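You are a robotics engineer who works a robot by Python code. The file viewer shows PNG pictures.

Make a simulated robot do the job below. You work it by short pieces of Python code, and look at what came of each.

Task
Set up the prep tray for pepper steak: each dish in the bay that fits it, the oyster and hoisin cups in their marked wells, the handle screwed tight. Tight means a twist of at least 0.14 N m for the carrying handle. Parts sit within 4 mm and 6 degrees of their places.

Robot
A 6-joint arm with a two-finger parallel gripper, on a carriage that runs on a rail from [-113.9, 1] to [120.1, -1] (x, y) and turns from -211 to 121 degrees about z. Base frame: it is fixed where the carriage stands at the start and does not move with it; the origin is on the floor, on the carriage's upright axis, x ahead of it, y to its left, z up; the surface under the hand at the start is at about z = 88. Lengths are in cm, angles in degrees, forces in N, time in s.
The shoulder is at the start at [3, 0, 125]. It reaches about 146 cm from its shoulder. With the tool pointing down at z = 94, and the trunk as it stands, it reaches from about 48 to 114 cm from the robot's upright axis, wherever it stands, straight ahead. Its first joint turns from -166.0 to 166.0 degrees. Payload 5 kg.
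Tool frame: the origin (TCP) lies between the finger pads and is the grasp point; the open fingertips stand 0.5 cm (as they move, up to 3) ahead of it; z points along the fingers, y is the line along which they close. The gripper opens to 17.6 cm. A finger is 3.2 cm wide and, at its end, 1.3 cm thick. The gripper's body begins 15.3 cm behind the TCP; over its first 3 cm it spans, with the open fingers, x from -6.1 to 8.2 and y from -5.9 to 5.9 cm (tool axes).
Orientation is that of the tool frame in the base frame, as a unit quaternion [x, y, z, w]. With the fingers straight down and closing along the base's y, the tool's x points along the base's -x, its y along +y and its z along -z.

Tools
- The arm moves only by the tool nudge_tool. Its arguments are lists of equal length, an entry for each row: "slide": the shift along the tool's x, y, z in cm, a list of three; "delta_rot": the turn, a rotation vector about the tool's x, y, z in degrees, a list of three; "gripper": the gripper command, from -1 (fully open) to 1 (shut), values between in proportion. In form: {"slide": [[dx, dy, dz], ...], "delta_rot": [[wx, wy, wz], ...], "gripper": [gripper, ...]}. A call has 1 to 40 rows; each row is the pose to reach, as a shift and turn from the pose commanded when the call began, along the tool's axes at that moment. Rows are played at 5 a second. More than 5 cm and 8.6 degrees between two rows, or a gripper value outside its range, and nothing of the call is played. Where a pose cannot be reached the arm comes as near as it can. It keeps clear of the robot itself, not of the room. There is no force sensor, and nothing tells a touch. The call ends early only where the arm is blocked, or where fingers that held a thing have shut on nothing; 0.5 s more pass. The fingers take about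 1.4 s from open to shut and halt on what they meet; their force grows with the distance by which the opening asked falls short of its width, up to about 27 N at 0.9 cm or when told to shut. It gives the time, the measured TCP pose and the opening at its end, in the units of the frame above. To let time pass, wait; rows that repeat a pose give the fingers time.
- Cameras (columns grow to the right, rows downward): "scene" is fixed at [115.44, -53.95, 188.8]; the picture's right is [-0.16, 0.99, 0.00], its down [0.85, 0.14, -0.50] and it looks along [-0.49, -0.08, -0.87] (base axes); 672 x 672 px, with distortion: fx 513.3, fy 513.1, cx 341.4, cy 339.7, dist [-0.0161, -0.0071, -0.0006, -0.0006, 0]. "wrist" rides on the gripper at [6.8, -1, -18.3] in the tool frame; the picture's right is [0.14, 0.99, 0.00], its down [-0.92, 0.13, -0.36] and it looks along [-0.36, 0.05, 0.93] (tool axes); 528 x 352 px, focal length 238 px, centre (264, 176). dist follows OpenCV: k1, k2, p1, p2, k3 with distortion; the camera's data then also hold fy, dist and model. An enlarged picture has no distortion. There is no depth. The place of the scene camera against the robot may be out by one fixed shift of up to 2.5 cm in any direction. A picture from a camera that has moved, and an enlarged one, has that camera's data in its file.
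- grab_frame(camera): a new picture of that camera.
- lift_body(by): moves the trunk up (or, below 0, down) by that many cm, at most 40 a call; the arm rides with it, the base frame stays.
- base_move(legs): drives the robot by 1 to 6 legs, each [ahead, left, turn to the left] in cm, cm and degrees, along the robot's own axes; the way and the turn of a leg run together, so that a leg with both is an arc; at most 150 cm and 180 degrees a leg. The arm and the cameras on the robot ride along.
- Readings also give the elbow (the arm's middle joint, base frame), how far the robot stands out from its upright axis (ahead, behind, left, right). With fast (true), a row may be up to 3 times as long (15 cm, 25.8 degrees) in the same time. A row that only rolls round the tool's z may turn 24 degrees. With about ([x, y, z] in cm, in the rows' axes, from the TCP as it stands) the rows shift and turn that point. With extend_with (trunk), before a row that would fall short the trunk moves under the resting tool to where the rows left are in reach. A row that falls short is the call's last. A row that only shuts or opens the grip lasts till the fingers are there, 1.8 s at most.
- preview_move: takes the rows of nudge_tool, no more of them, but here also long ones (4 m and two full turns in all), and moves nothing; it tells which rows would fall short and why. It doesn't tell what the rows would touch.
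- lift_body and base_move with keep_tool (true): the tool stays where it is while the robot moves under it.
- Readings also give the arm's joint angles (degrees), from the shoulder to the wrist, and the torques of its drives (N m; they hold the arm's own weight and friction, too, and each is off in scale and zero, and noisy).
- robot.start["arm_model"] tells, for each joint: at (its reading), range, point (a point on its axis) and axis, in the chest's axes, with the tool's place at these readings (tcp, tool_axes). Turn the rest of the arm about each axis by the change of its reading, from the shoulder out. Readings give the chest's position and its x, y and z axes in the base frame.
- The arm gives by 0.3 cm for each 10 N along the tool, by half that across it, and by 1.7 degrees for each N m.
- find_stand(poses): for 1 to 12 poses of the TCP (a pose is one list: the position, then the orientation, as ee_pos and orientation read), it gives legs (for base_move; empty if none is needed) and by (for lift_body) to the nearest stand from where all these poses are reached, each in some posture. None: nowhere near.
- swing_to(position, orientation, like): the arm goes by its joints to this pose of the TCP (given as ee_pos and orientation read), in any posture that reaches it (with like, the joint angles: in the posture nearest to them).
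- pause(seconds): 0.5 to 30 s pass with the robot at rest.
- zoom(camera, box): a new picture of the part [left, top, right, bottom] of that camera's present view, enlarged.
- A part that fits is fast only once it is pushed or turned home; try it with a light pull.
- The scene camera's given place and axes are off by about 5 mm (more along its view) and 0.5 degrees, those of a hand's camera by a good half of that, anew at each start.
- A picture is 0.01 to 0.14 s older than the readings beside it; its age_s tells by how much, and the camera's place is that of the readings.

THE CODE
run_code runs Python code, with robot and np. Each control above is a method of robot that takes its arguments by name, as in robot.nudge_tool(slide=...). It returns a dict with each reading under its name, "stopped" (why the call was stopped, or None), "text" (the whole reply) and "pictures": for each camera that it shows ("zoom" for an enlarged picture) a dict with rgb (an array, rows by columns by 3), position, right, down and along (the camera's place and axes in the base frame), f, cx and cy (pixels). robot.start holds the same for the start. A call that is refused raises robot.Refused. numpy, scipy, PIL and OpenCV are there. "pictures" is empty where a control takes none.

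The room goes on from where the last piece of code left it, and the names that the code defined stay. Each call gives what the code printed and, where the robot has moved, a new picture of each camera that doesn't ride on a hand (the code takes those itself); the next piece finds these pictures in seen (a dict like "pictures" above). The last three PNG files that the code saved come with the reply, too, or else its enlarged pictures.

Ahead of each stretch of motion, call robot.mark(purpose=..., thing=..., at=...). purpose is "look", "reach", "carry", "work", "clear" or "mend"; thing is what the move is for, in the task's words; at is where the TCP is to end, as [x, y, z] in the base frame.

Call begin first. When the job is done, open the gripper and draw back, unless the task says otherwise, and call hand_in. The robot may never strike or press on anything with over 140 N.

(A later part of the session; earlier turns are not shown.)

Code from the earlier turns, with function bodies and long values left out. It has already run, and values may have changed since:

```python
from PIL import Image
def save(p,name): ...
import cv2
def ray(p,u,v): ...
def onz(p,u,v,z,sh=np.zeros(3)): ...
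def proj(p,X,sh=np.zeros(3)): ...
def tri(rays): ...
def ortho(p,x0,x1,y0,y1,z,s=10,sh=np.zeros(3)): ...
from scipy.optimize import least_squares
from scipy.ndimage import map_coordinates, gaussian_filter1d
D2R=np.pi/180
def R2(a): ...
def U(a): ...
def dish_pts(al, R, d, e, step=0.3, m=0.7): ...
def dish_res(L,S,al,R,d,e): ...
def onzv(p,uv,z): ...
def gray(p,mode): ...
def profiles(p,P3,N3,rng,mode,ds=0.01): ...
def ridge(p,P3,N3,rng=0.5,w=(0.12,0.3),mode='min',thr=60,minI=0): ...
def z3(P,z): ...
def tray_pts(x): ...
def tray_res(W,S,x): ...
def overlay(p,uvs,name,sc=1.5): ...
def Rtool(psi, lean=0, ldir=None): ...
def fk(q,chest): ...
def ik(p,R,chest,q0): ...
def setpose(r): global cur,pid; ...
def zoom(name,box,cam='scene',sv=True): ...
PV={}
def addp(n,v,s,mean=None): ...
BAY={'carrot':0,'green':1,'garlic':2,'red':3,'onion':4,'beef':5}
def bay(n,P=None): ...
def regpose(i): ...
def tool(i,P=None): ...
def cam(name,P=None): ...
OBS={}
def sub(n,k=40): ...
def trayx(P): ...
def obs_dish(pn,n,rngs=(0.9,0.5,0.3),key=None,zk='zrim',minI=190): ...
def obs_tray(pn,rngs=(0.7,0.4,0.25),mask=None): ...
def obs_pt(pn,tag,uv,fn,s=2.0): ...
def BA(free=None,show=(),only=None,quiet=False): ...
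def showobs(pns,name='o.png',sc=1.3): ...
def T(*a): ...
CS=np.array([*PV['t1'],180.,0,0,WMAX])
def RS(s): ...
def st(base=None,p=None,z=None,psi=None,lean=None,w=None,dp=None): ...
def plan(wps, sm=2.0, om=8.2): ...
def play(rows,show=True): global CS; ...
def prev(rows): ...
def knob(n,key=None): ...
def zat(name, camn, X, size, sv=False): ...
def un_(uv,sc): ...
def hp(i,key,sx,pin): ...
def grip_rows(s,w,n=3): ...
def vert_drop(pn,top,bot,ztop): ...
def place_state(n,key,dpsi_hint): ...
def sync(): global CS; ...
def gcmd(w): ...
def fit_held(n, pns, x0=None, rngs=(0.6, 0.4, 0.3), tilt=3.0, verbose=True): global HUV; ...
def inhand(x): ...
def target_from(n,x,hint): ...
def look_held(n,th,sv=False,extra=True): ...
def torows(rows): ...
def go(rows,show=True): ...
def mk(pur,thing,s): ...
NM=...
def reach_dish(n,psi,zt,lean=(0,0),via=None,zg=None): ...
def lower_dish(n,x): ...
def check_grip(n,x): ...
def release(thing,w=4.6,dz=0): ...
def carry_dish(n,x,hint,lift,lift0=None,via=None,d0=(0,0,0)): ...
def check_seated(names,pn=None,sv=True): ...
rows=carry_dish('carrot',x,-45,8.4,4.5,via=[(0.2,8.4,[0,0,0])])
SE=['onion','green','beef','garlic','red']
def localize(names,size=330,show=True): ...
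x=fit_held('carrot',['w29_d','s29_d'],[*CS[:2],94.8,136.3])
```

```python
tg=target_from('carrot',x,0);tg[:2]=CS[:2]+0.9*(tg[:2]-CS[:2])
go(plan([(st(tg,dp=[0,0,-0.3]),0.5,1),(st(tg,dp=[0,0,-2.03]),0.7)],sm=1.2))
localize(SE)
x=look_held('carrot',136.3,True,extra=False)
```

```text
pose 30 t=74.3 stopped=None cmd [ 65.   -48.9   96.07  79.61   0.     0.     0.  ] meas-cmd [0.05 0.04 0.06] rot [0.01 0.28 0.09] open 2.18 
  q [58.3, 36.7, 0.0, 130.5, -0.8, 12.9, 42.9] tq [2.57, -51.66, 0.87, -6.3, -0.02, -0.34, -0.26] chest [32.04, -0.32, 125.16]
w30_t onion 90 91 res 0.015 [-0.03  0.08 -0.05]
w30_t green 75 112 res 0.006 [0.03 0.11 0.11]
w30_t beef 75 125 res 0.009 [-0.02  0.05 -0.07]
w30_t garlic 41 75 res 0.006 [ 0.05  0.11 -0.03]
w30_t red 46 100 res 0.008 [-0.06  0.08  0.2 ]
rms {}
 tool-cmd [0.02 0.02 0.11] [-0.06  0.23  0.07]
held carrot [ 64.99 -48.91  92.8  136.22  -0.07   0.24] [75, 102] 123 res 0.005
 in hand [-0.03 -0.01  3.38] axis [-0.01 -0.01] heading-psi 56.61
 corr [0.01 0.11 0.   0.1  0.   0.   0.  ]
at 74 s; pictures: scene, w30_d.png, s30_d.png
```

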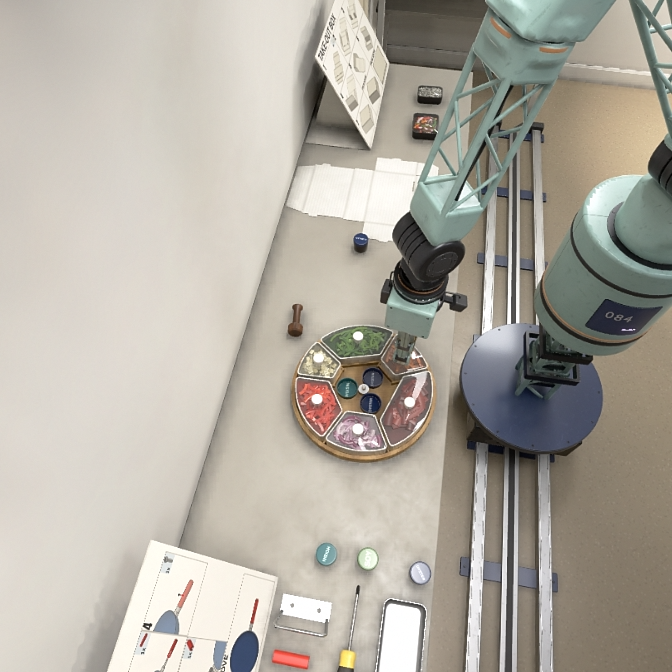

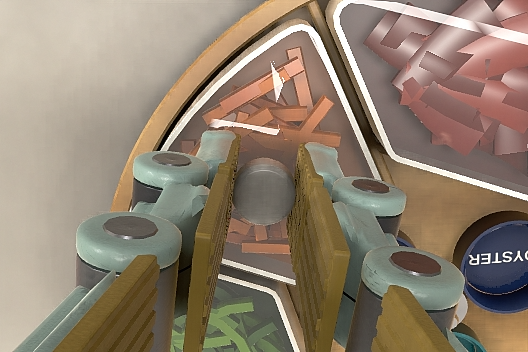

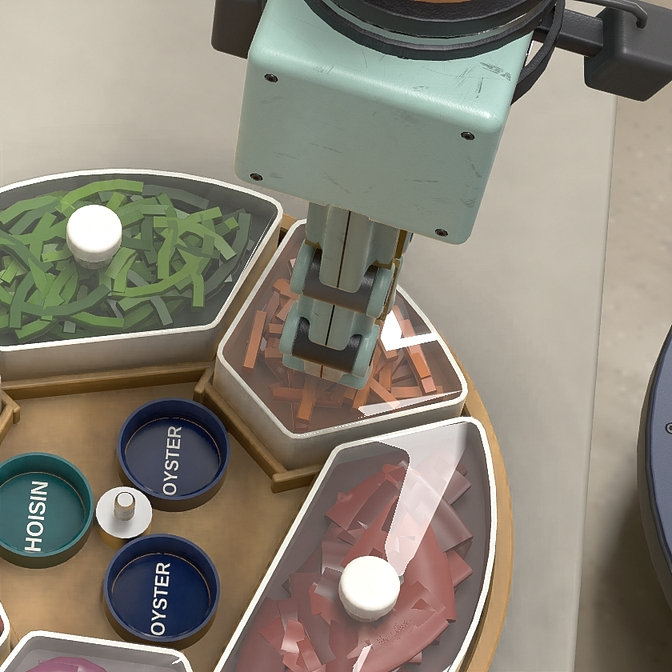

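```python
def edge(c,P3,N3,rng,thr=100):
    G=0
    for ch_ in range(3):
        q=dict(c);q['rgb']=c['rgb'][...,[ch_]*3];s,I=profiles(q,P3,N3,rng,'r');G=G+(gaussian_filter1d(I,2,axis=1,order=1)/0.01)**2
    G=np.sqrt(np.nan_to_num(G)/3);j=G.argmax(1);ok=(G.max(1)>thr)&(j>1)&(j<len(s)-2)
    return proj(c,P3[ok]+s[j][ok,None]*N3[ok]),ok
def circ(c,r,z,n=48): a=np.arange(n)*360/n;return z3(np.array(c[:2])+r*U(a).T,z)
def fit_circle(pns,x0,side,fix=(),rngs=(0.35,0.2,0.12),half=100,verbose=True):
    # x=(cx,cy,z,r); uses the arc far from (side=1) or near to (-1) the camera
    x=np.array(x0,float);cs=[cam(p) for p in pns]
    for rng in rngs:
        ob=[]
        for c in cs:
            d=side*(x[:2]-c['position'][:2]);a=np.arctan2(d[1],d[0])/D2R+np.linspace(-half,half,50)
            ob.append(edge(c,z3(x[:2]+x[3]*U(a).T,x[2]),z3(U(a).T,0),rng)[0])
        f=lambda x:np.concatenate([np.linalg.norm(onzv(c,uv,x[2])[:,:2]-x[:2],axis=1)-x[3] for c,uv in zip(cs,ob)]+[[(x[i]-x0[i])*0.01] for i in(2,3)])
        fr=[i for i in range(4) if i not in fix]
        def g(y): xx=x.copy();xx[fr]=y;return f(xx)
        r=least_squares(g,x[fr],loss='cauchy',f_scale=0.03);x[fr]=r.x
    if verbose: print(pns,x,[len(o) for o in ob],'res',np.median(abs(r.fun)).round(3))
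    return x
CUP={}
zoom('s30_cups',[312,505,436,629],sv=0);zoom('s30_o1',[305,186,417,298],sv=0)
CUP['o1']=fit_circle(['s30_o1','w1','w1_onion'],[*onz(cam('c'),545,171,91.7)[:2],91.6,1.87],1,half=85)
CUP['h']=fit_circle(['s30_cups','w8_cup','w12_hoi','w28_hoi'],[*onz(cam('a'),127,401,91.6)[:2],91.6,1.87],1,half=85)
CUP['o2']=fit_circle(['s30_cups','a'],[*onz(cam('a'),576,492,91.6)[:2],*CUP['h'][2:]],1,fix=(2,3),half=110)
WELL={}
for n,uv in dict(A=(388,257),B=(375,412),H=(235,319)).items():
    WELL[n]=fit_circle(['f','w1_tray']+(['w8_t'] if n=='A' else ['w29_d'] if n=='B' else []),[*onz(cam('f'),*uv,90.9)[:2],90.9,2.28],1,half=85,rngs=(0.3,0.15,0.1))
def crop(pn,X,rad,uvs,size=330):
    c=cam(pn);u,v=proj(c,np.array(X[:3]));k=size/2/(rad*c['f']/((np.array(X[:3])-c['position'])@c['along']))
    M=np.array([[k,0,size/2-k*u],[0,k,size/2-k*v]]);im=cv2.warpAffine(c['rgb'],M,(size,size),flags=cv2.INTER_CUBIC)
    return overlay({'rgb':im},[proj(c,P_)*k+M[:,2] for P_ in uvs],None,1)
def sheet(ims,name='o.png',n=4):
    ims=list(ims)+[ims[0]*0]*(-len(ims)%n);Image.fromarray(np.vstack([np.hstack(ims[i:i+n]) for i in range(0,len(ims),n)])).save(name)
ims=[crop(p,CUP[k],3,[circ(CUP[k],CUP[k][3],CUP[k][2]),circ(CUP[k],1.8,88.1)]) for k,p in[('o1','s30_o1'),('o1','w1'),('h','s30_cups'),('h','w8_cup'),('h','w28_hoi'),('o2','a')]]
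ims+=[crop(p,WELL[k],3,[circ(WELL[k],WELL[k][3],WELL[k][2]),circ(WELL[k],2.03,WELL[k][2])]) for k,p in[('A','f'),('A','w8_t'),('B','f'),('B','w29_d'),('H','f'),('H','w1_tray')]]
sheet(ims)
```

```text
['s30_o1', 'w1', 'w1_onion'] [ 33.38 -62.54  91.54   1.85] [50, 50, 50] res 0.008
['s30_cups', 'w8_cup', 'w12_hoi', 'w28_hoi'] [106.02 -58.08  91.56   1.86] [50, 50, 50, 50] res 0.007
['s30_cups', 'a'] [106.4  -41.26  91.56   1.86] [50, 50] res 0.005
['f', 'w1_tray', 'w8_t'] [ 69.78 -54.62  90.77   2.1 ] [50, 37, 50] res 0.012
['f', 'w1_tray', 'w29_d'] [ 75.81 -54.27  90.99   2.09] [50, 31, 12] res 0.006
['f', 'w1_tray'] [ 73.13 -59.58  90.94   2.1 ] [50, 17] res 0.004
at 74 s; pictures: o.png
```

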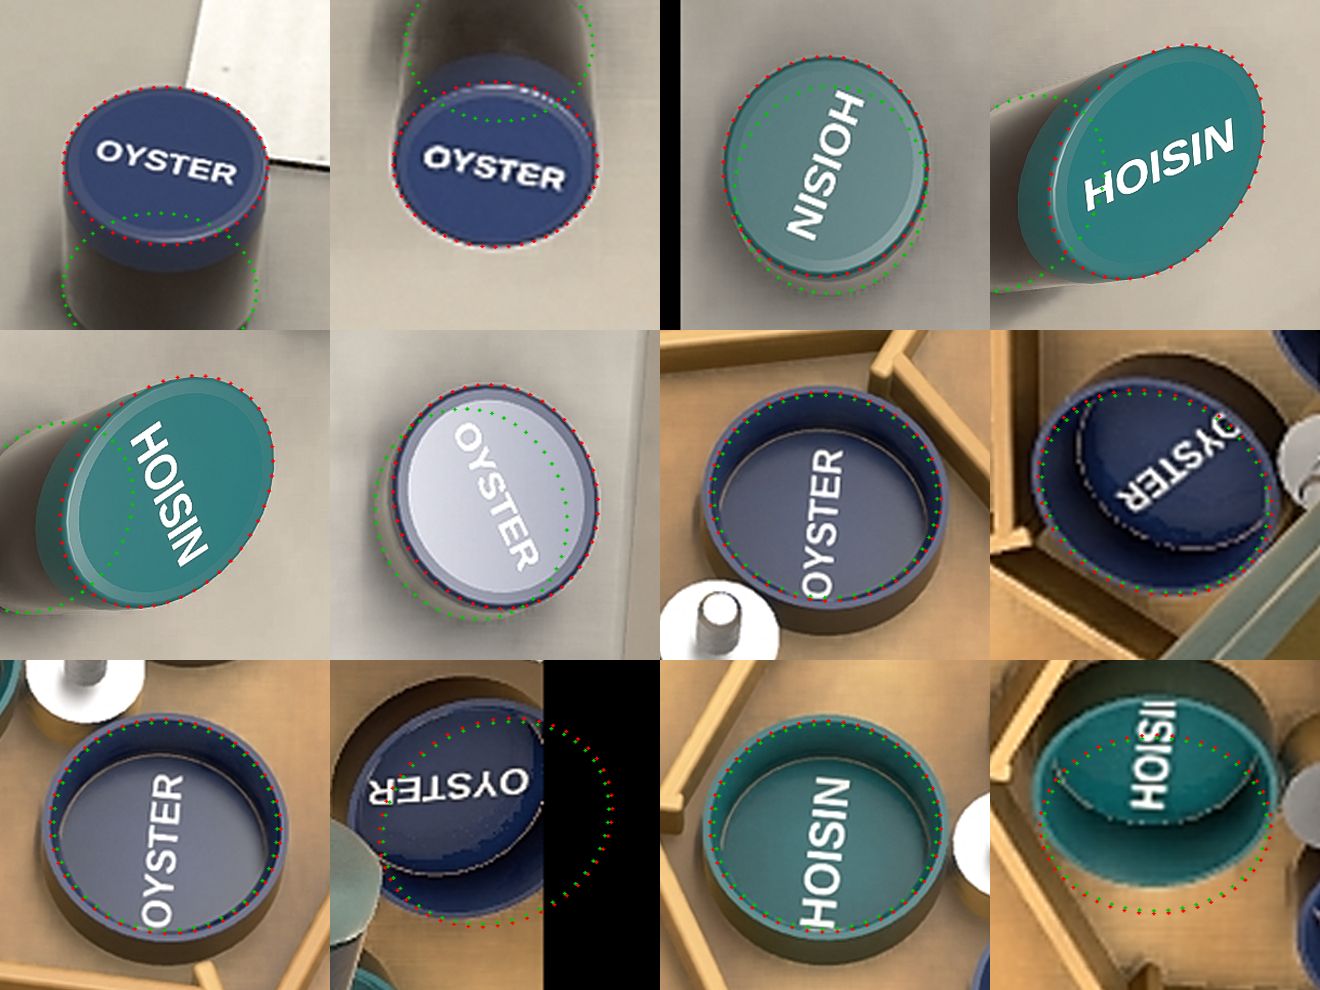

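```python
for n,uv in dict(A=(388,257),B=(375,412),H=(235,319)).items():
    WELL[n]=fit_circle(['f','w1_tray']+(['w8_t'] if n=='A' else ['w29_t'] if n=='B' else []),[*onz(cam('f'),*uv,90.45)[:2],90.45,2.28],1,half=85,rngs=(0.15,0.12,0.1))
    d=WELL[n][:2]-PV['tray'][:2];print(n,np.hypot(*d),np.arctan2(d[1],d[0])/D2R)
print(np.mean([w[:2] for w in WELL.values()],0),PV['tray'][:2])
sheet([crop(p,WELL[k],3,[circ(WELL[k],WELL[k][3],WELL[k][2]),circ(WELL[k],2.05,WELL[k][2])]) for k,p in[('A','f'),('A','w8_t'),('B','f'),('B','w29_t'),('H','f'),('H','w1_tray')]],n=3)
# clearance of the fingers (opened to 4.7) from dishes and other cups
DP=np.vstack([dish_pts(bay(n)[1],14.26,6.38,0.29,0.1,0.1)[0]@R2(bay(n)[0]).T+PV['tray'][:2] for n in BAY])
def clear(c,psi,others,w=4.7,th=1.5):
    P_=np.vstack([DP]+[circ(WELL[o],1.87,0,90)[:,:2] for o in others]);L=(P_-c[:2])@R2(psi)
    dx=abs(L[:,0])-1.6;dy=abs(abs(L[:,1])-(w/2+th/2))-th/2
    return (np.hypot(np.maximum(dx,0),np.maximum(dy,0))+np.minimum(np.maximum(dx,dy),0)).min()
for n,o in(('A',[]),('B',['A']),('H',['A','B'])):
    print(n,{p:round(float(clear(WELL[n],p,o)),1) for p in range(0,180,6)})
```

```text
['f', 'w1_tray', 'w8_t'] [ 69.61 -54.61  90.4    2.25] [50, 50, 50] res 0.009
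A 3.4435551702376292 153.45609809094418
['f', 'w1_tray', 'w29_t'] [ 75.55 -54.25  90.47   2.21] [50, 50, 50] res 0.017
B 3.4354010377047497 33.64582900545318
['f', 'w1_tray'] [ 72.9  -59.61  90.41   2.25] [50, 50] res 0.005
H 3.4648705490581886 -86.65977837818157
[ 72.69 -56.16] [ 72.69 -56.15]
A {0: -0.5, 6: -0.6, 12: -0.7, 18: -0.7, 24: -0.7, 30: -0.7, 36: -0.7, 42: -0.7, 48: -0.7, 54: -0.7, 60: -0.7, 66: -0.7, 72: -0.7, 78: -0.7, 84: -0.7, 90: -0.4, 96: -0.2, 102: -0.1, 108: -0.1, 114: -0.2, 120: -0.2, 126: -0.2, 132: -0.2, 138: -0.2, 144: -0.1, 150: -0.0, 156: 0.1, 162: 0.0, 168: -0.2, 174: -0.4}
B {0: -0.4, 6: -0.4, 12: -0.3, 18: -0.3, 24: -0.2, 30: -0.0, 36: -0.0, 42: -0.2, 48: -0.3, 54: -0.4, 60: -0.4, 66: -0.5, 72: -0.5, 78: -0.5, 84: -0.5, 90: -0.4, 96: -0.5, 102: -0.5, 108: -0.5, 114: -0.5, 120: -0.5, 126: -0.4, 132: -0.4, 138: -0.4, 144: -0.4, 150: -0.4, 156: -0.3, 162: -0.2, 168: -0.3, 174: -0.4}
H {0: -0.7, 6: -0.7, 12: -0.6, 18: -0.6, 24: -0.6, 30: -0.5, 36: -0.5, 42: -0.6, 48: -0.6, 54: -0.6, 60: -0.6, 66: -0.5, 72: -0.4, 78: -0.3, 84: -0.2, 90: -0.0, 96: 0.1, 102: -0.1, 108: -0.3, 114: -0.4, 120: -0.5, 126: -0.6, 132: -0.7, 138: -0.7, 144: -0.7, 150: -0.7, 156: -0.7, 162: -0.7, 168: -0.7, 174: -0.7}
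at 74 s; pictures: o.png
```

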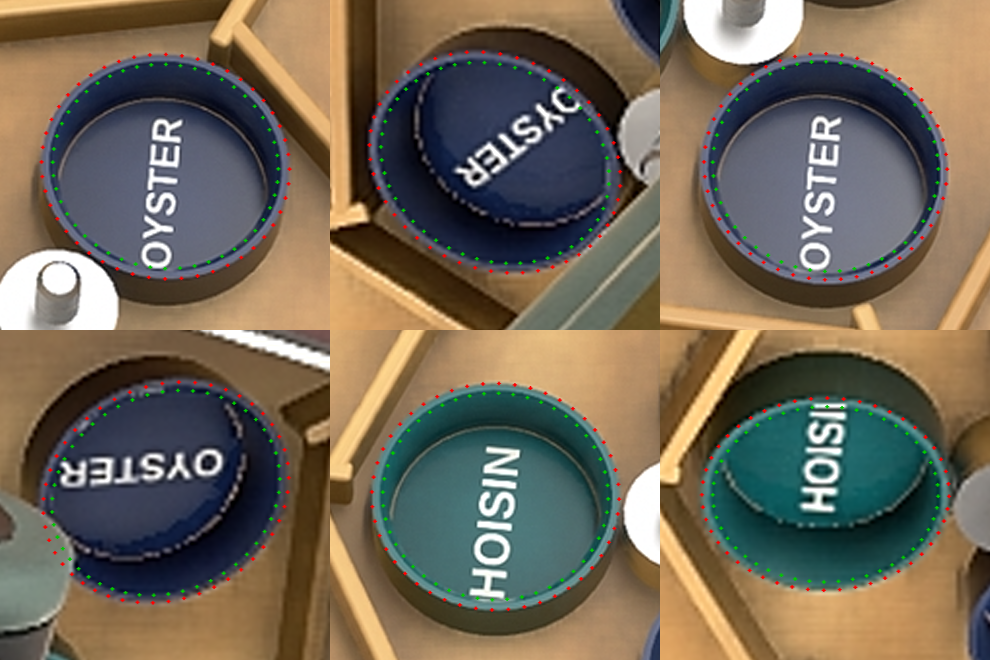

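```python
for n,a in dict(A=153.45,B=33.45,H=-86.55).items(): WELL[n][:2]=PV['tray'][:2]+3.45*U(a)
WA=dict(A=153.45,B=33.45,H=-86.55)
for n,o in(('A',[]),('B',['A']),('H',['A','B'])):
    print(n,{round(p):round(float(clear(WELL[n][:2]-0.45*U(p),p,o,4.4,1.35)),2) for p in WA[n]+np.arange(-12,13,3)})
print('steel tray',onz(cam('a'),440,615,90),onz(cam('a'),580,638,90),'soy',onz(cam('a'),325,424,91.6))
release(NM['carrot'])
ZC=93.1
def reach_cup(k,psi,off,thing,zt=100.4):
    g=st(p=CUP[k][:2]-off*U(psi)-[0.07,0.05],z=ZC,psi=psi,lean=[0,0],w=5.6);mk('reach',thing,g)
    rows=plan([(st(z=zt),2.5),(st(g,z=98.3),4.5),(g,2.0)]);return np.vstack([rows,[st(g,w=0)]*2])
rows=reach_cup('o1',135,0.45,'oyster cup');prev(rows);go(rows)
def look_cup(off,zc=None,sv=True):
    i=pid;t,R=tool(i);c0=t+R.apply([off,0,1.55])
    zat(f'w{i}_c','wrist',c0,110);zat(f's{i}_c','scene',c0,112,sv)
    z=zc if zc is not None else t[2]-CUPDZ
    c=cam(f'w{i}_c');x=np.array([*c0[:2],z,1.86])
    for rng in(0.35,0.2,0.1):
        a=CS[3]+180+np.linspace(-42,42,40);uv,ok=edge(c,z3(x[:2]+1.86*U(a).T,z),z3(U(a).T,0),rng,thr=50)
        a=CS[3]+np.linspace(-50,50,40);uv2,ok=edge(c,z3(x[:2]+1.86*U(a).T,z-0.7),z3(U(a).T,0),rng,thr=50)
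        r=least_squares(lambda y:np.r_[np.linalg.norm(onzv(c,uv,z)[:,:2]-y,axis=1)-1.86,2*(R.inv().apply(np.r_[y,z]-t)[1]+0.02)],x[:2],loss='cauchy',f_scale=0.03);x[:2]=r.x
    print('cup',x,'in hand',R.inv().apply(x[:3]-t),len(uv),np.median(abs(r.fun)).round(3))
    sheet([crop(p,x,4.5,[circ(x,1.86,z),circ(x,1.8,z-3.45)]+[circ(w,2.25,90.42) for w in WELL.values()],600) for p in(f'w{i}_c',f's{i}_c')],n=2)
    return x
xc=look_cup(0.45,91.55);CUPDZ=PV[f't{pid}'][2]-91.55
```

```text
A {141: 0.28, 144: 0.34, 147: 0.42, 150: 0.5, 153: 0.59, 156: 0.69, 159: 0.63, 162: 0.49, 165: 0.35}
B {21: 0.2, 24: 0.28, 27: 0.37, 30: 0.46, 33: 0.57, 36: 0.48, 39: 0.36, 42: 0.26, 45: 0.16}
H {-99: 0.16, -96: 0.27, -93: 0.38, -90: 0.5, -87: 0.63, -84: 0.65, -81: 0.51, -78: 0.38, -75: 0.25}
steel tray [111.14 -45.58  90.  ] [111.05 -40.48  90.  ] soy [105.63 -50.66  91.6 ]
every row is in reach
pose 32 t=79.4 stopped=None cmd [ 33.63 -62.9   93.1  135.     0.     0.     0.  ] meas-cmd [0.09 0.18 0.09] rot [-0.11 -0.1  -0.06] open 3.66 
  q [91.3, 41.3, 0.0, 124.1, 0.3, 14.5, -46.4] tq [1.65, -58.19, 1.23, -8.62, -0.29, 0.11, -0.17] chest [32.04, -0.33, 125.16]
cup [ 33.39 -62.42  91.55   1.86] in hand [ 0.45 -0.01  1.64] 40 0.001
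at 79 s; pictures: scene, s32_c.png, o.png
```

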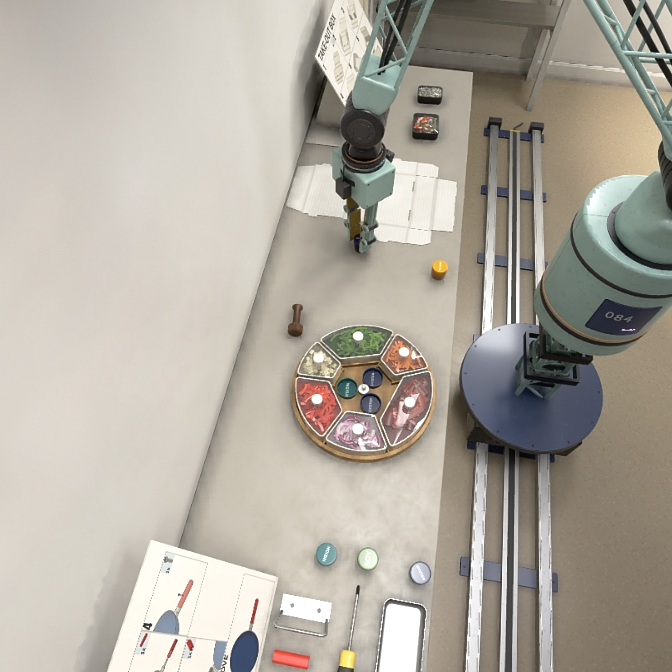

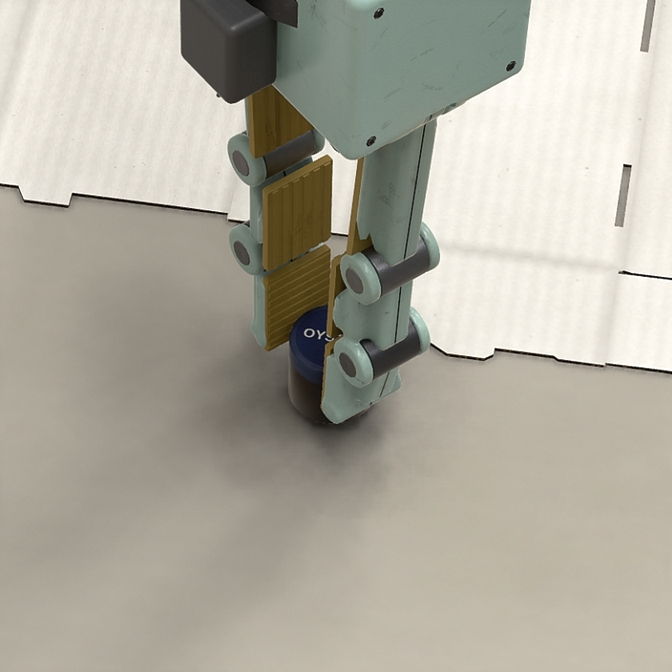

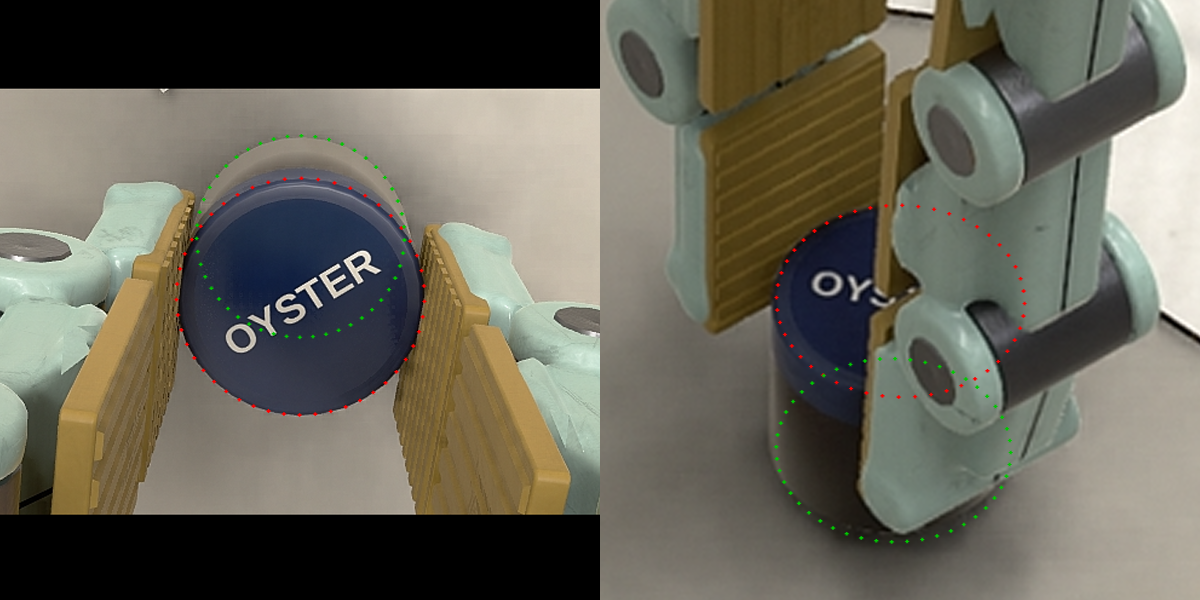

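```python
zoom('s32_T',[288,318,440,470],'scene',0)
addp('Scarrot',[*PV['tray'][:2],bay('carrot')[0]],2);SE=list(BAY)
for n in SE: obs_dish('s32_T',n,rngs=(0.35,0.25),key='S'+n,zk='zseat')
BA(free=['S'+n for n in SE],only=lambda k:k[0]=='s32_T')
def carry_cup(well,psi,off,thing,f=0.3):
    z0=CS[2];tg=st(p=WELL[well][:2]-off*U(psi)-[0.07,0.07],psi=psi);mk('carry',thing,st(tg,z=z0+1.15))
    return plan([(st(z=z0+4.5),1.8),(st(CS+(tg-CS)*f,z=z0+8.3),3.5),(st(tg,z=z0+8.3),3.5),(st(tg,z=z0+3.1),1.6)],sm=3,om=7.5)
go(carry_cup('A',156,0.45,'oyster cup'))
localize(SE,360)
xc=look_cup(0.45);print('corr',WELL['A'][:2]-xc[:2])
```

```text
s32_T carrot 82 82 res 0.004 [-0.03 -0.11 -0.04]
s32_T green 112 112 res 0.003 [-0.    0.01 -0.  ]
s32_T garlic 75 75 res 0.002 [ 0.   -0.   -0.01]
s32_T red 100 100 res 0.005 [-0.01 -0.    0.06]
s32_T onion 90 91 res 0.006 [-0.   -0.    0.01]
s32_T beef 125 125 res 0.004 [ 0.   -0.    0.01]
rms {}
pose 33 t=83.7 stopped=None cmd [ 69.95 -54.86  96.2  156.     0.     0.     0.  ] meas-cmd [0.17 0.05 0.05] rot [-0.06 -0.   -0.02] open 3.66 
  q [57.4, 39.4, 0.0, 120.8, 0.0, 19.7, -33.3] tq [0.49, -56.95, 2.4, -8.89, -0.12, 0.05, -0.24] chest [32.04, -0.33, 125.16]
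w33_t carrot 49 82 res 0.004 [0.06 0.03 0.04]
w33_t green 71 112 res 0.004 [ 0.06  0.03 -0.02]
w33_t garlic 59 75 res 0.004 [0.05 0.05 0.04]
w33_t red 60 100 res 0.009 [0.03 0.03 0.11]
w33_t onion 64 91 res 0.01 [ 0.03  0.05 -0.06]
w33_t beef 76 125 res 0.005 [ 0.03  0.03 -0.06]
rms {}
 tool-cmd [0.11 0.01 0.07] [-0.05 -0.07 -0.02]
cup [ 69.65 -54.67  94.63   1.86] in hand [ 0.44 -0.    1.64] 40 0.001
corr [-0.04  0.06]
at 84 s; pictures: scene, s33_c.png, o.png
```

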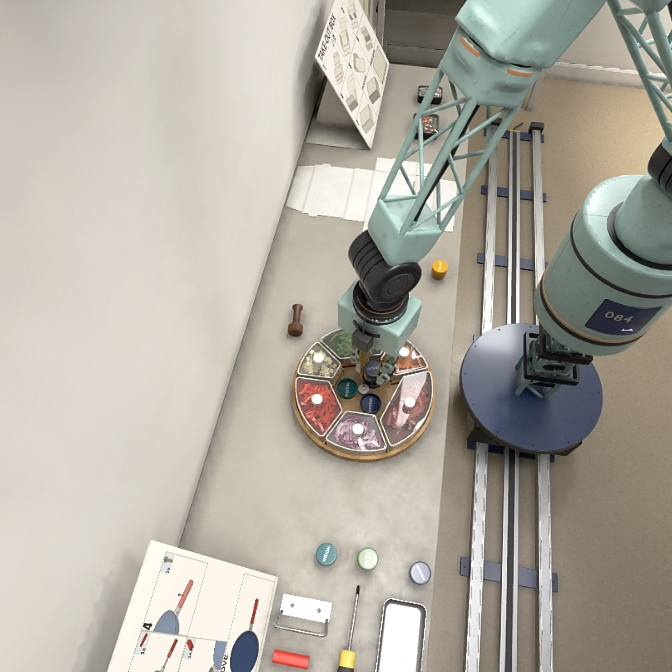

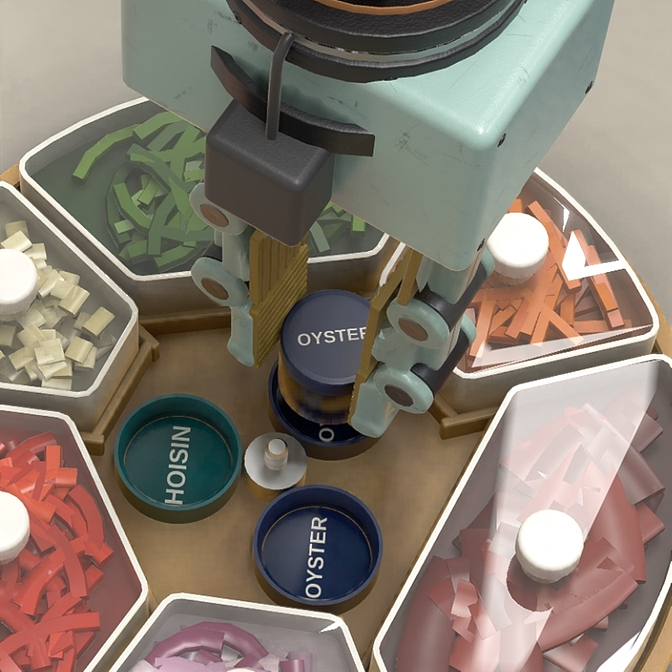

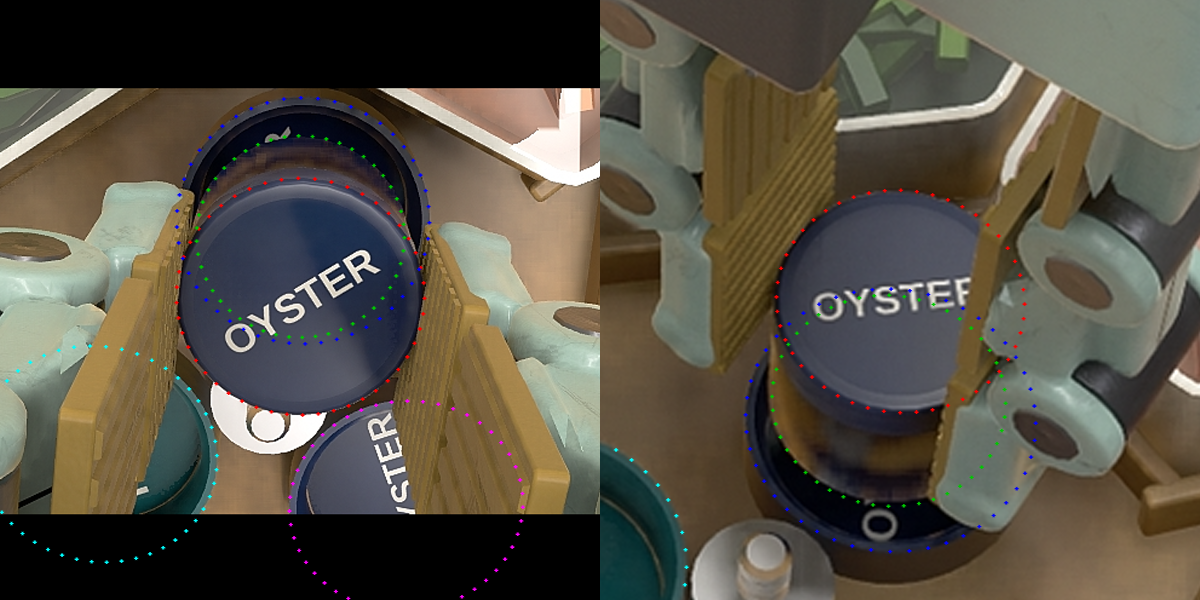

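```python
def lower_cup(well,xc,off):
    d=WELL[well][:2]-xc[:2];assert np.linalg.norm(d)<0.5
    tg=st(dp=[*d,0]);go(plan([(st(tg,dp=[0,0,-0.3]),0.5,1),(st(tg,dp=[0,0,92.7-xc[2]]),0.7)],sm=1.2))
    localize(SE,360);x=look_cup(off);print('corr',WELL[well][:2]-x[:2]);return x
xc=lower_cup('A',xc,0.45)
```

```text
pose 34 t=85.1 stopped=None cmd [ 69.91 -54.8   94.27 156.     0.     0.     0.  ] meas-cmd [0.1  0.11 0.11] rot [-0.03 -0.18 -0.06] open 3.66 
  q [57.4, 41.0, 0.0, 121.1, 0.4, 17.8, -33.6] tq [0.36, -57.43, 2.31, -8.13, -0.54, -0.04, -0.04] chest [32.03, -0.33, 125.16]
w34_t carrot 40 82 res 0.005 [0.03 0.04 0.07]
w34_t green 64 112 res 0.004 [ 0.02  0.03 -0.04]
w34_t garlic 59 75 res 0.005 [-0.    0.04  0.04]
w34_t red 58 100 res 0.005 [ 0.03  0.04 -0.07]
w34_t onion 63 91 res 0.007 [ 0.02  0.02 -0.02]
w34_t beef 80 125 res 0.005 [0.01 0.04 0.03]
rms {}
 tool-cmd [0.09 0.08 0.11] [-0.05 -0.15 -0.04]
cup [ 69.59 -54.55  92.74   1.86] in hand [ 0.44 -0.01  1.64] 40 0.001
corr [ 0.02 -0.06]
at 85 s; pictures: scene, s34_c.png, o.png
```

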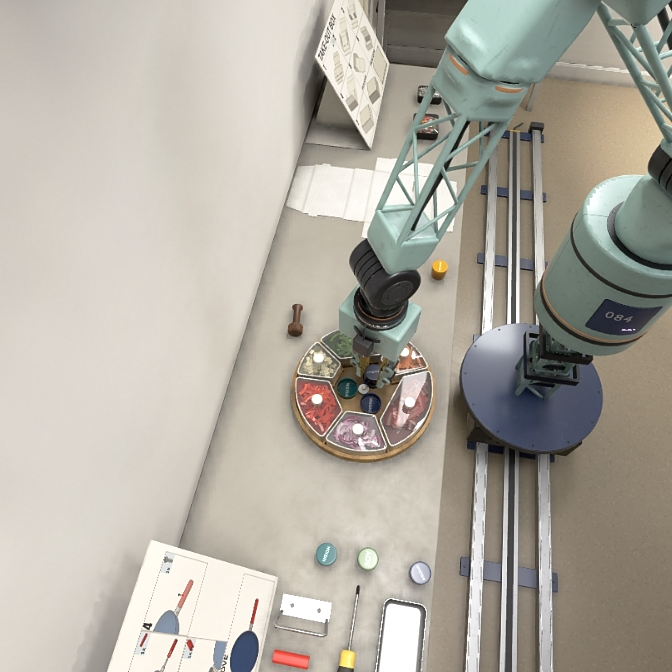

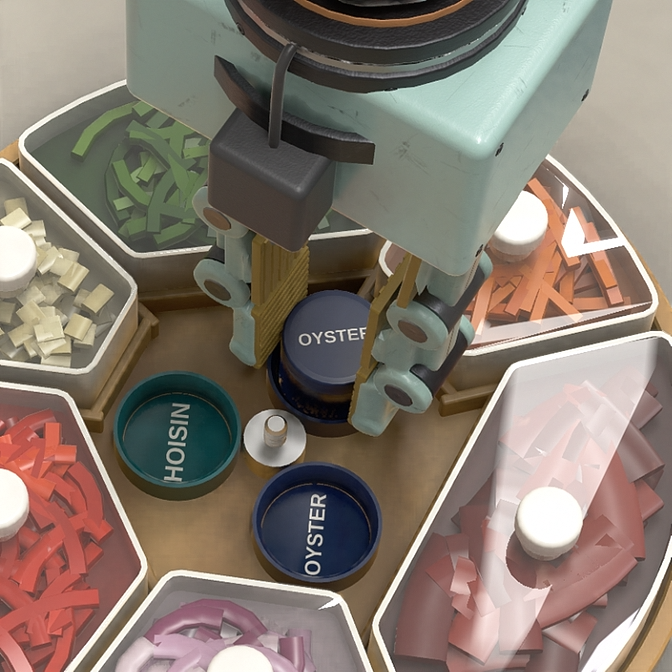

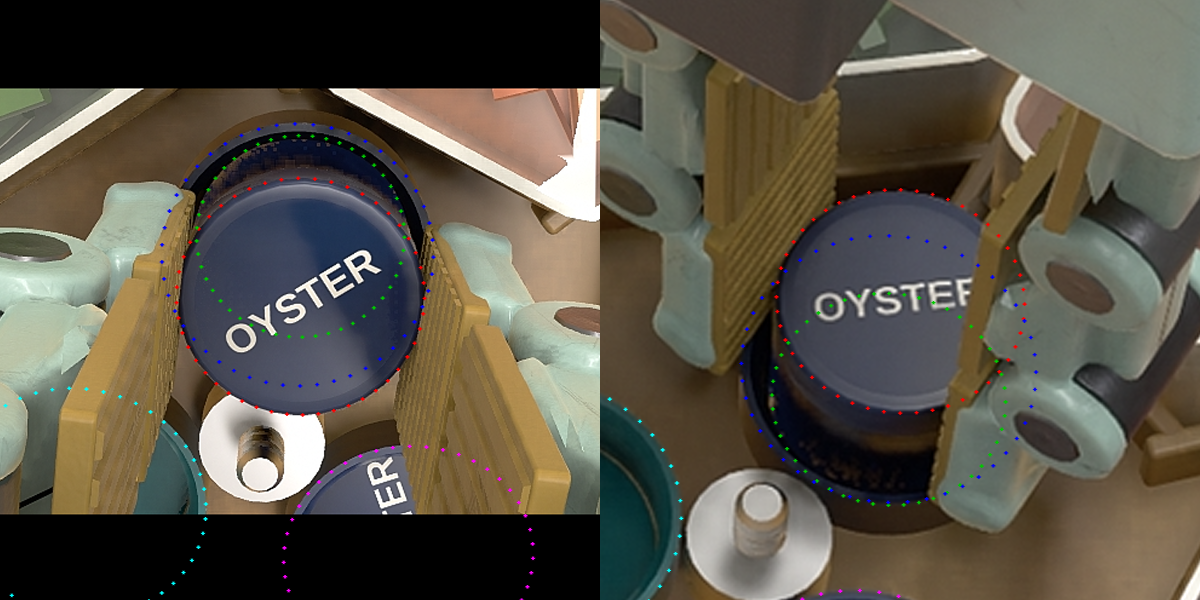

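```python
zat('w34_stud','wrist',[*PV['tray'][:2],90.8],88)
release('oyster cup',4.35,dz=0.06)
def reach_cup(k,psi,off,thing,zt=100.4):
    g=st(p=CUP[k][:2]-off*U(psi)-[0.05,0.05],z=ZC,psi=psi,lean=[0,0],w=5.3);mk('reach',thing,g)
    rows=plan([(st(z=zt),2.2),(st(g,z=98.8),4.5),(g,2.0)]);return np.vstack([rows,[st(g,w=0)]*2])
rows=reach_cup('o2',40,0.45,'oyster cup');print(rows[:6]);go(rows)
xc=look_cup(0.45,91.55);CUPDZ=PV[f't{pid}'][2]-91.55
```

```text
[[ 69.91 -54.8   94.77 156.     0.     0.     4.35]
 [ 69.91 -54.8   96.39 156.     0.     0.     4.35]
 [ 69.93 -54.8   98.55 155.93   0.     0.     4.35]
 [ 70.77 -54.49  99.96 153.22   0.     0.     4.37]
 [ 72.84 -53.73 100.27 146.57   0.     0.     4.43]
 [ 75.37 -52.81 100.16 138.45   0.     0.     4.49]]
pose 36 t=91.5 stopped=None cmd [106.  -41.6  93.1  40.    0.    0.    0. ] meas-cmd [ 0.06  0.08 -0.02] rot [-0.16 -0.03  0.14] open 3.68 
  q [30.2, 49.9, 0.0, 96.9, -0.2, 33.0, 109.9] tq [2.18, -71.22, 0.57, -12.11, -0.23, -0.13, -0.24] chest [32.04, -0.33, 125.16]
cup [106.44 -41.19  91.55   1.86] in hand [ 0.5  -0.01  1.53] 40 0.0
at 92 s; pictures: scene, s36_c.png, o.png
```

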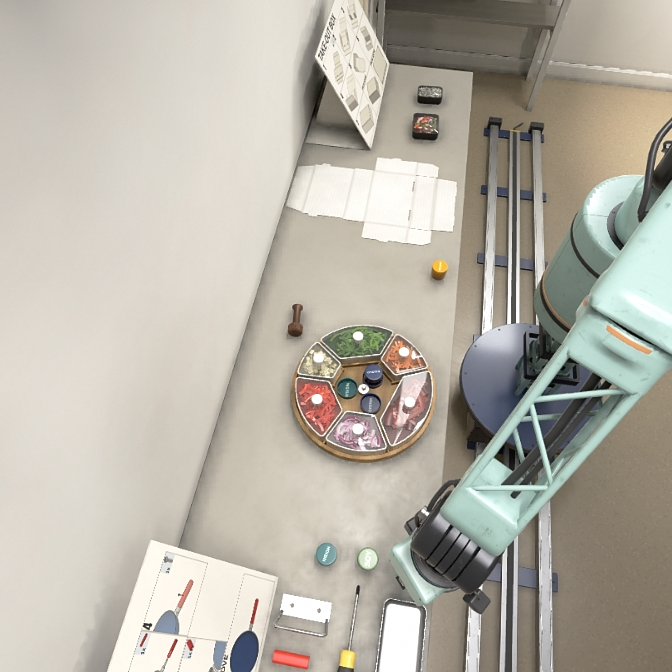

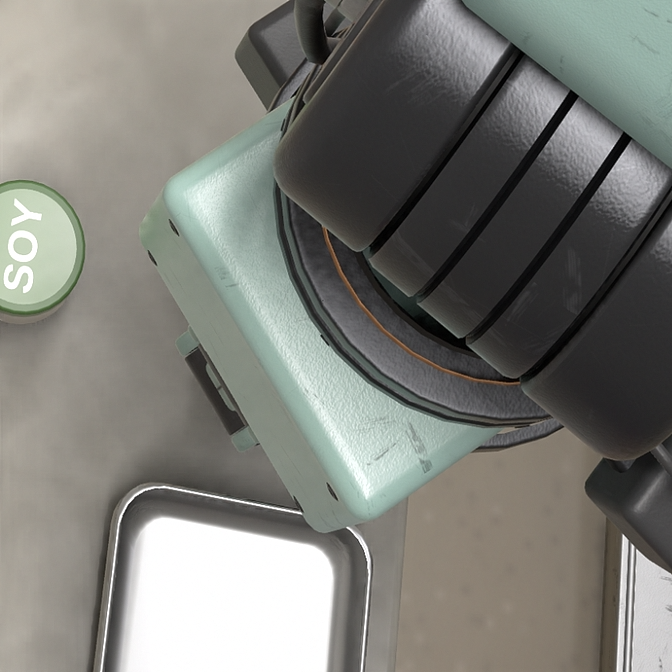

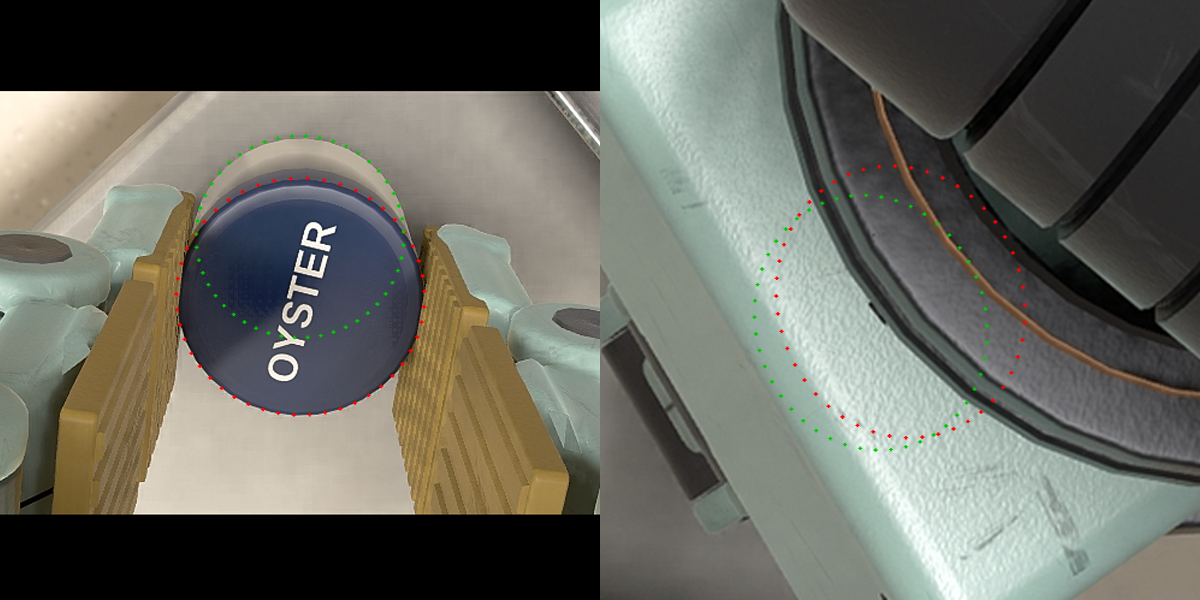

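```python
go(carry_cup('B',33.7,0.5,'oyster cup'))
localize(SE,360)
xc=look_cup(0.5);print('corr',WELL['B'][:2]-xc[:2])
```

```text
pose 37 t=95.7 stopped=None cmd [ 75.09 -54.6   96.2   33.7    0.     0.     0.  ] meas-cmd [-0.02  0.04 -0.12] rot [-0.16  0.26 -0.12] open 3.68 
  q [53.6, 40.7, 0.0, 117.3, -0.8, 22.1, 93.6] tq [1.77, -60.46, 1.36, -10.48, -0.26, 0.28, -0.33] chest [32.05, -0.34, 125.16]
w37_t carrot 51 82 res 0.005 [0.02 0.12 0.1 ]
w37_t green 71 112 res 0.011 [ 0.02  0.17 -0.03]
w37_t garlic 41 75 res 0.011 [ 0.01  0.17 -0.02]
w37_t red 63 100 res 0.006 [-0.    0.17 -0.11]
w37_t onion 65 91 res 0.002 [-0.02  0.14 -0.01]
w37_t beef 76 125 res 0.005 [0.   0.12 0.07]
rms {}
 tool-cmd [ 0.   -0.09 -0.08] [-0.19  0.33 -0.12]
cup [ 75.5  -54.42  94.59   1.86] in hand [0.49 0.   1.53] 40 0.008
corr [0.08 0.17]
at 96 s; pictures: scene, s37_c.png, o.png
```

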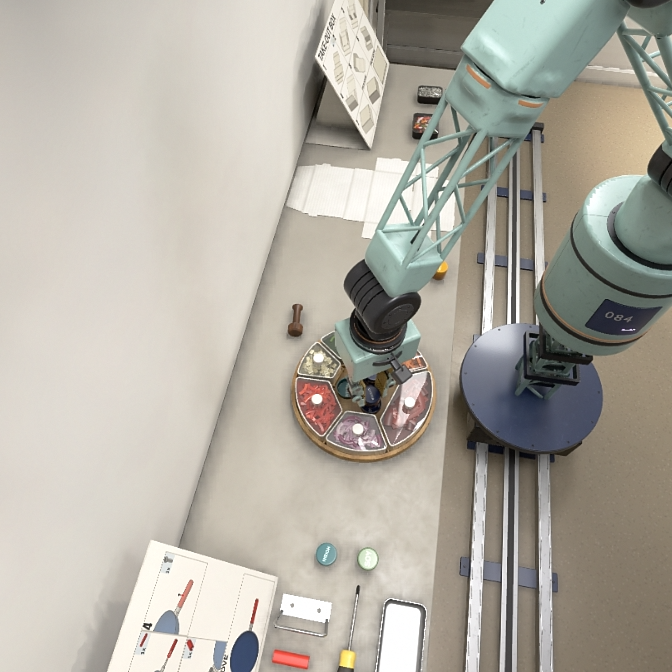

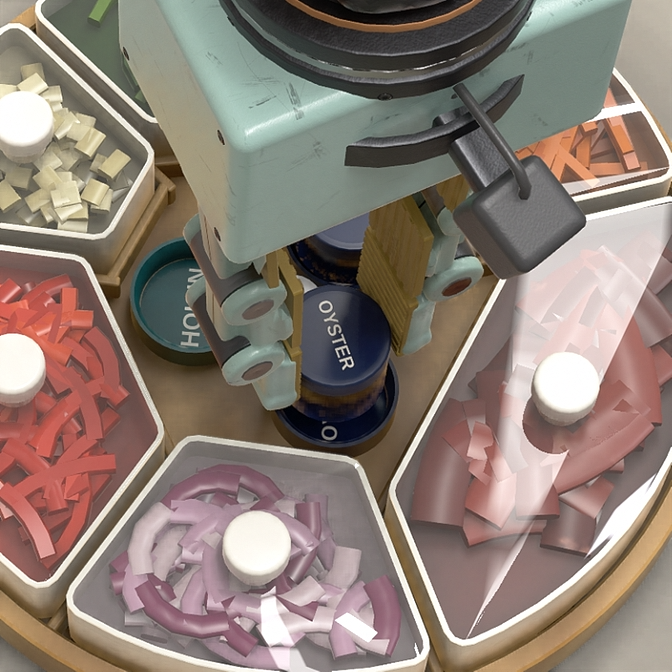

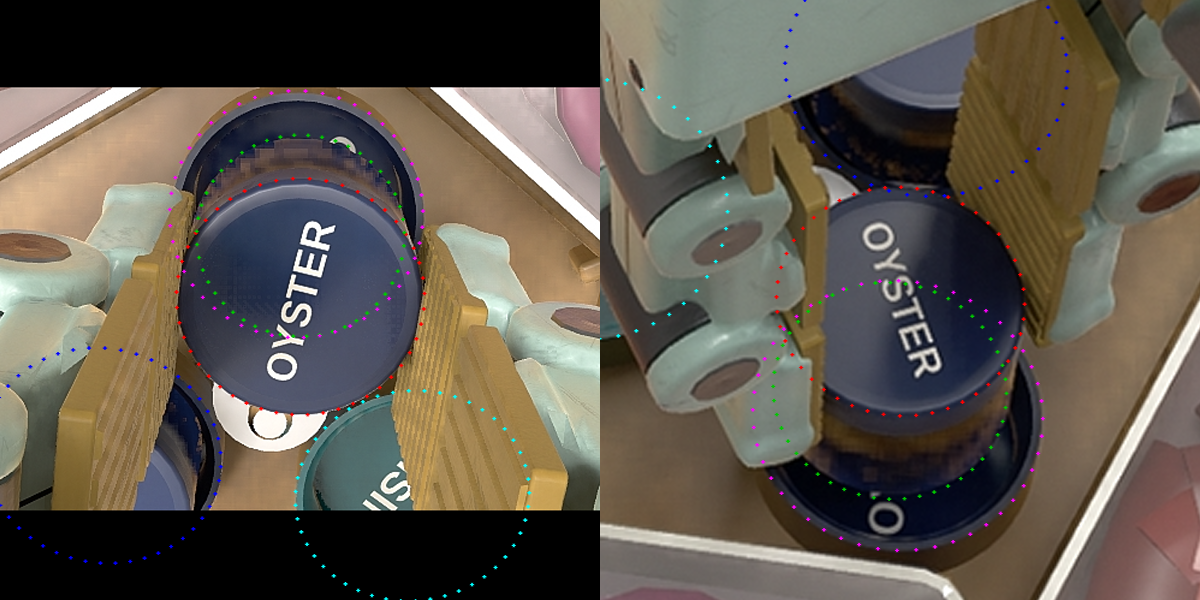

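```python
xc[:3]+=[0.02,0.06,0.1]
xc=lower_cup('B',xc,0.5)
```

```text
pose 38 t=96.8 stopped=None cmd [ 75.15 -54.49  94.21  33.7    0.     0.     0.  ] meas-cmd [-0.03  0.02  0.09] rot [-0.19  0.12 -0.08] open 3.68 
  q [53.5, 42.1, 0.0, 117.6, -0.6, 20.3, 93.6] tq [1.26, -57.55, 0.9, -4.61, -0.07, 0.04, -0.23] chest [32.03, -0.31, 125.16]
w38_t carrot 50 82 res 0.004 [0.02 0.03 0.1 ]
w38_t green 74 112 res 0.013 [0.03 0.11 0.21]
w38_t garlic 41 75 res 0.011 [ 0.05  0.06 -0.06]
w38_t red 60 100 res 0.005 [ 0.02  0.08 -0.1 ]
w38_t onion 59 91 res 0.004 [-0.    0.04  0.03]
w38_t beef 71 125 res 0.004 [0.01 0.02 0.05]
rms {}
 tool-cmd [-0.03 -0.01  0.12] [-0.27  0.18 -0.13]
cup [ 75.53 -54.23  92.8    1.86] in hand [ 0.5  -0.    1.53] 40 0.0
corr [ 0.05 -0.02]
at 97 s; pictures: scene, s38_c.png, o.png
```

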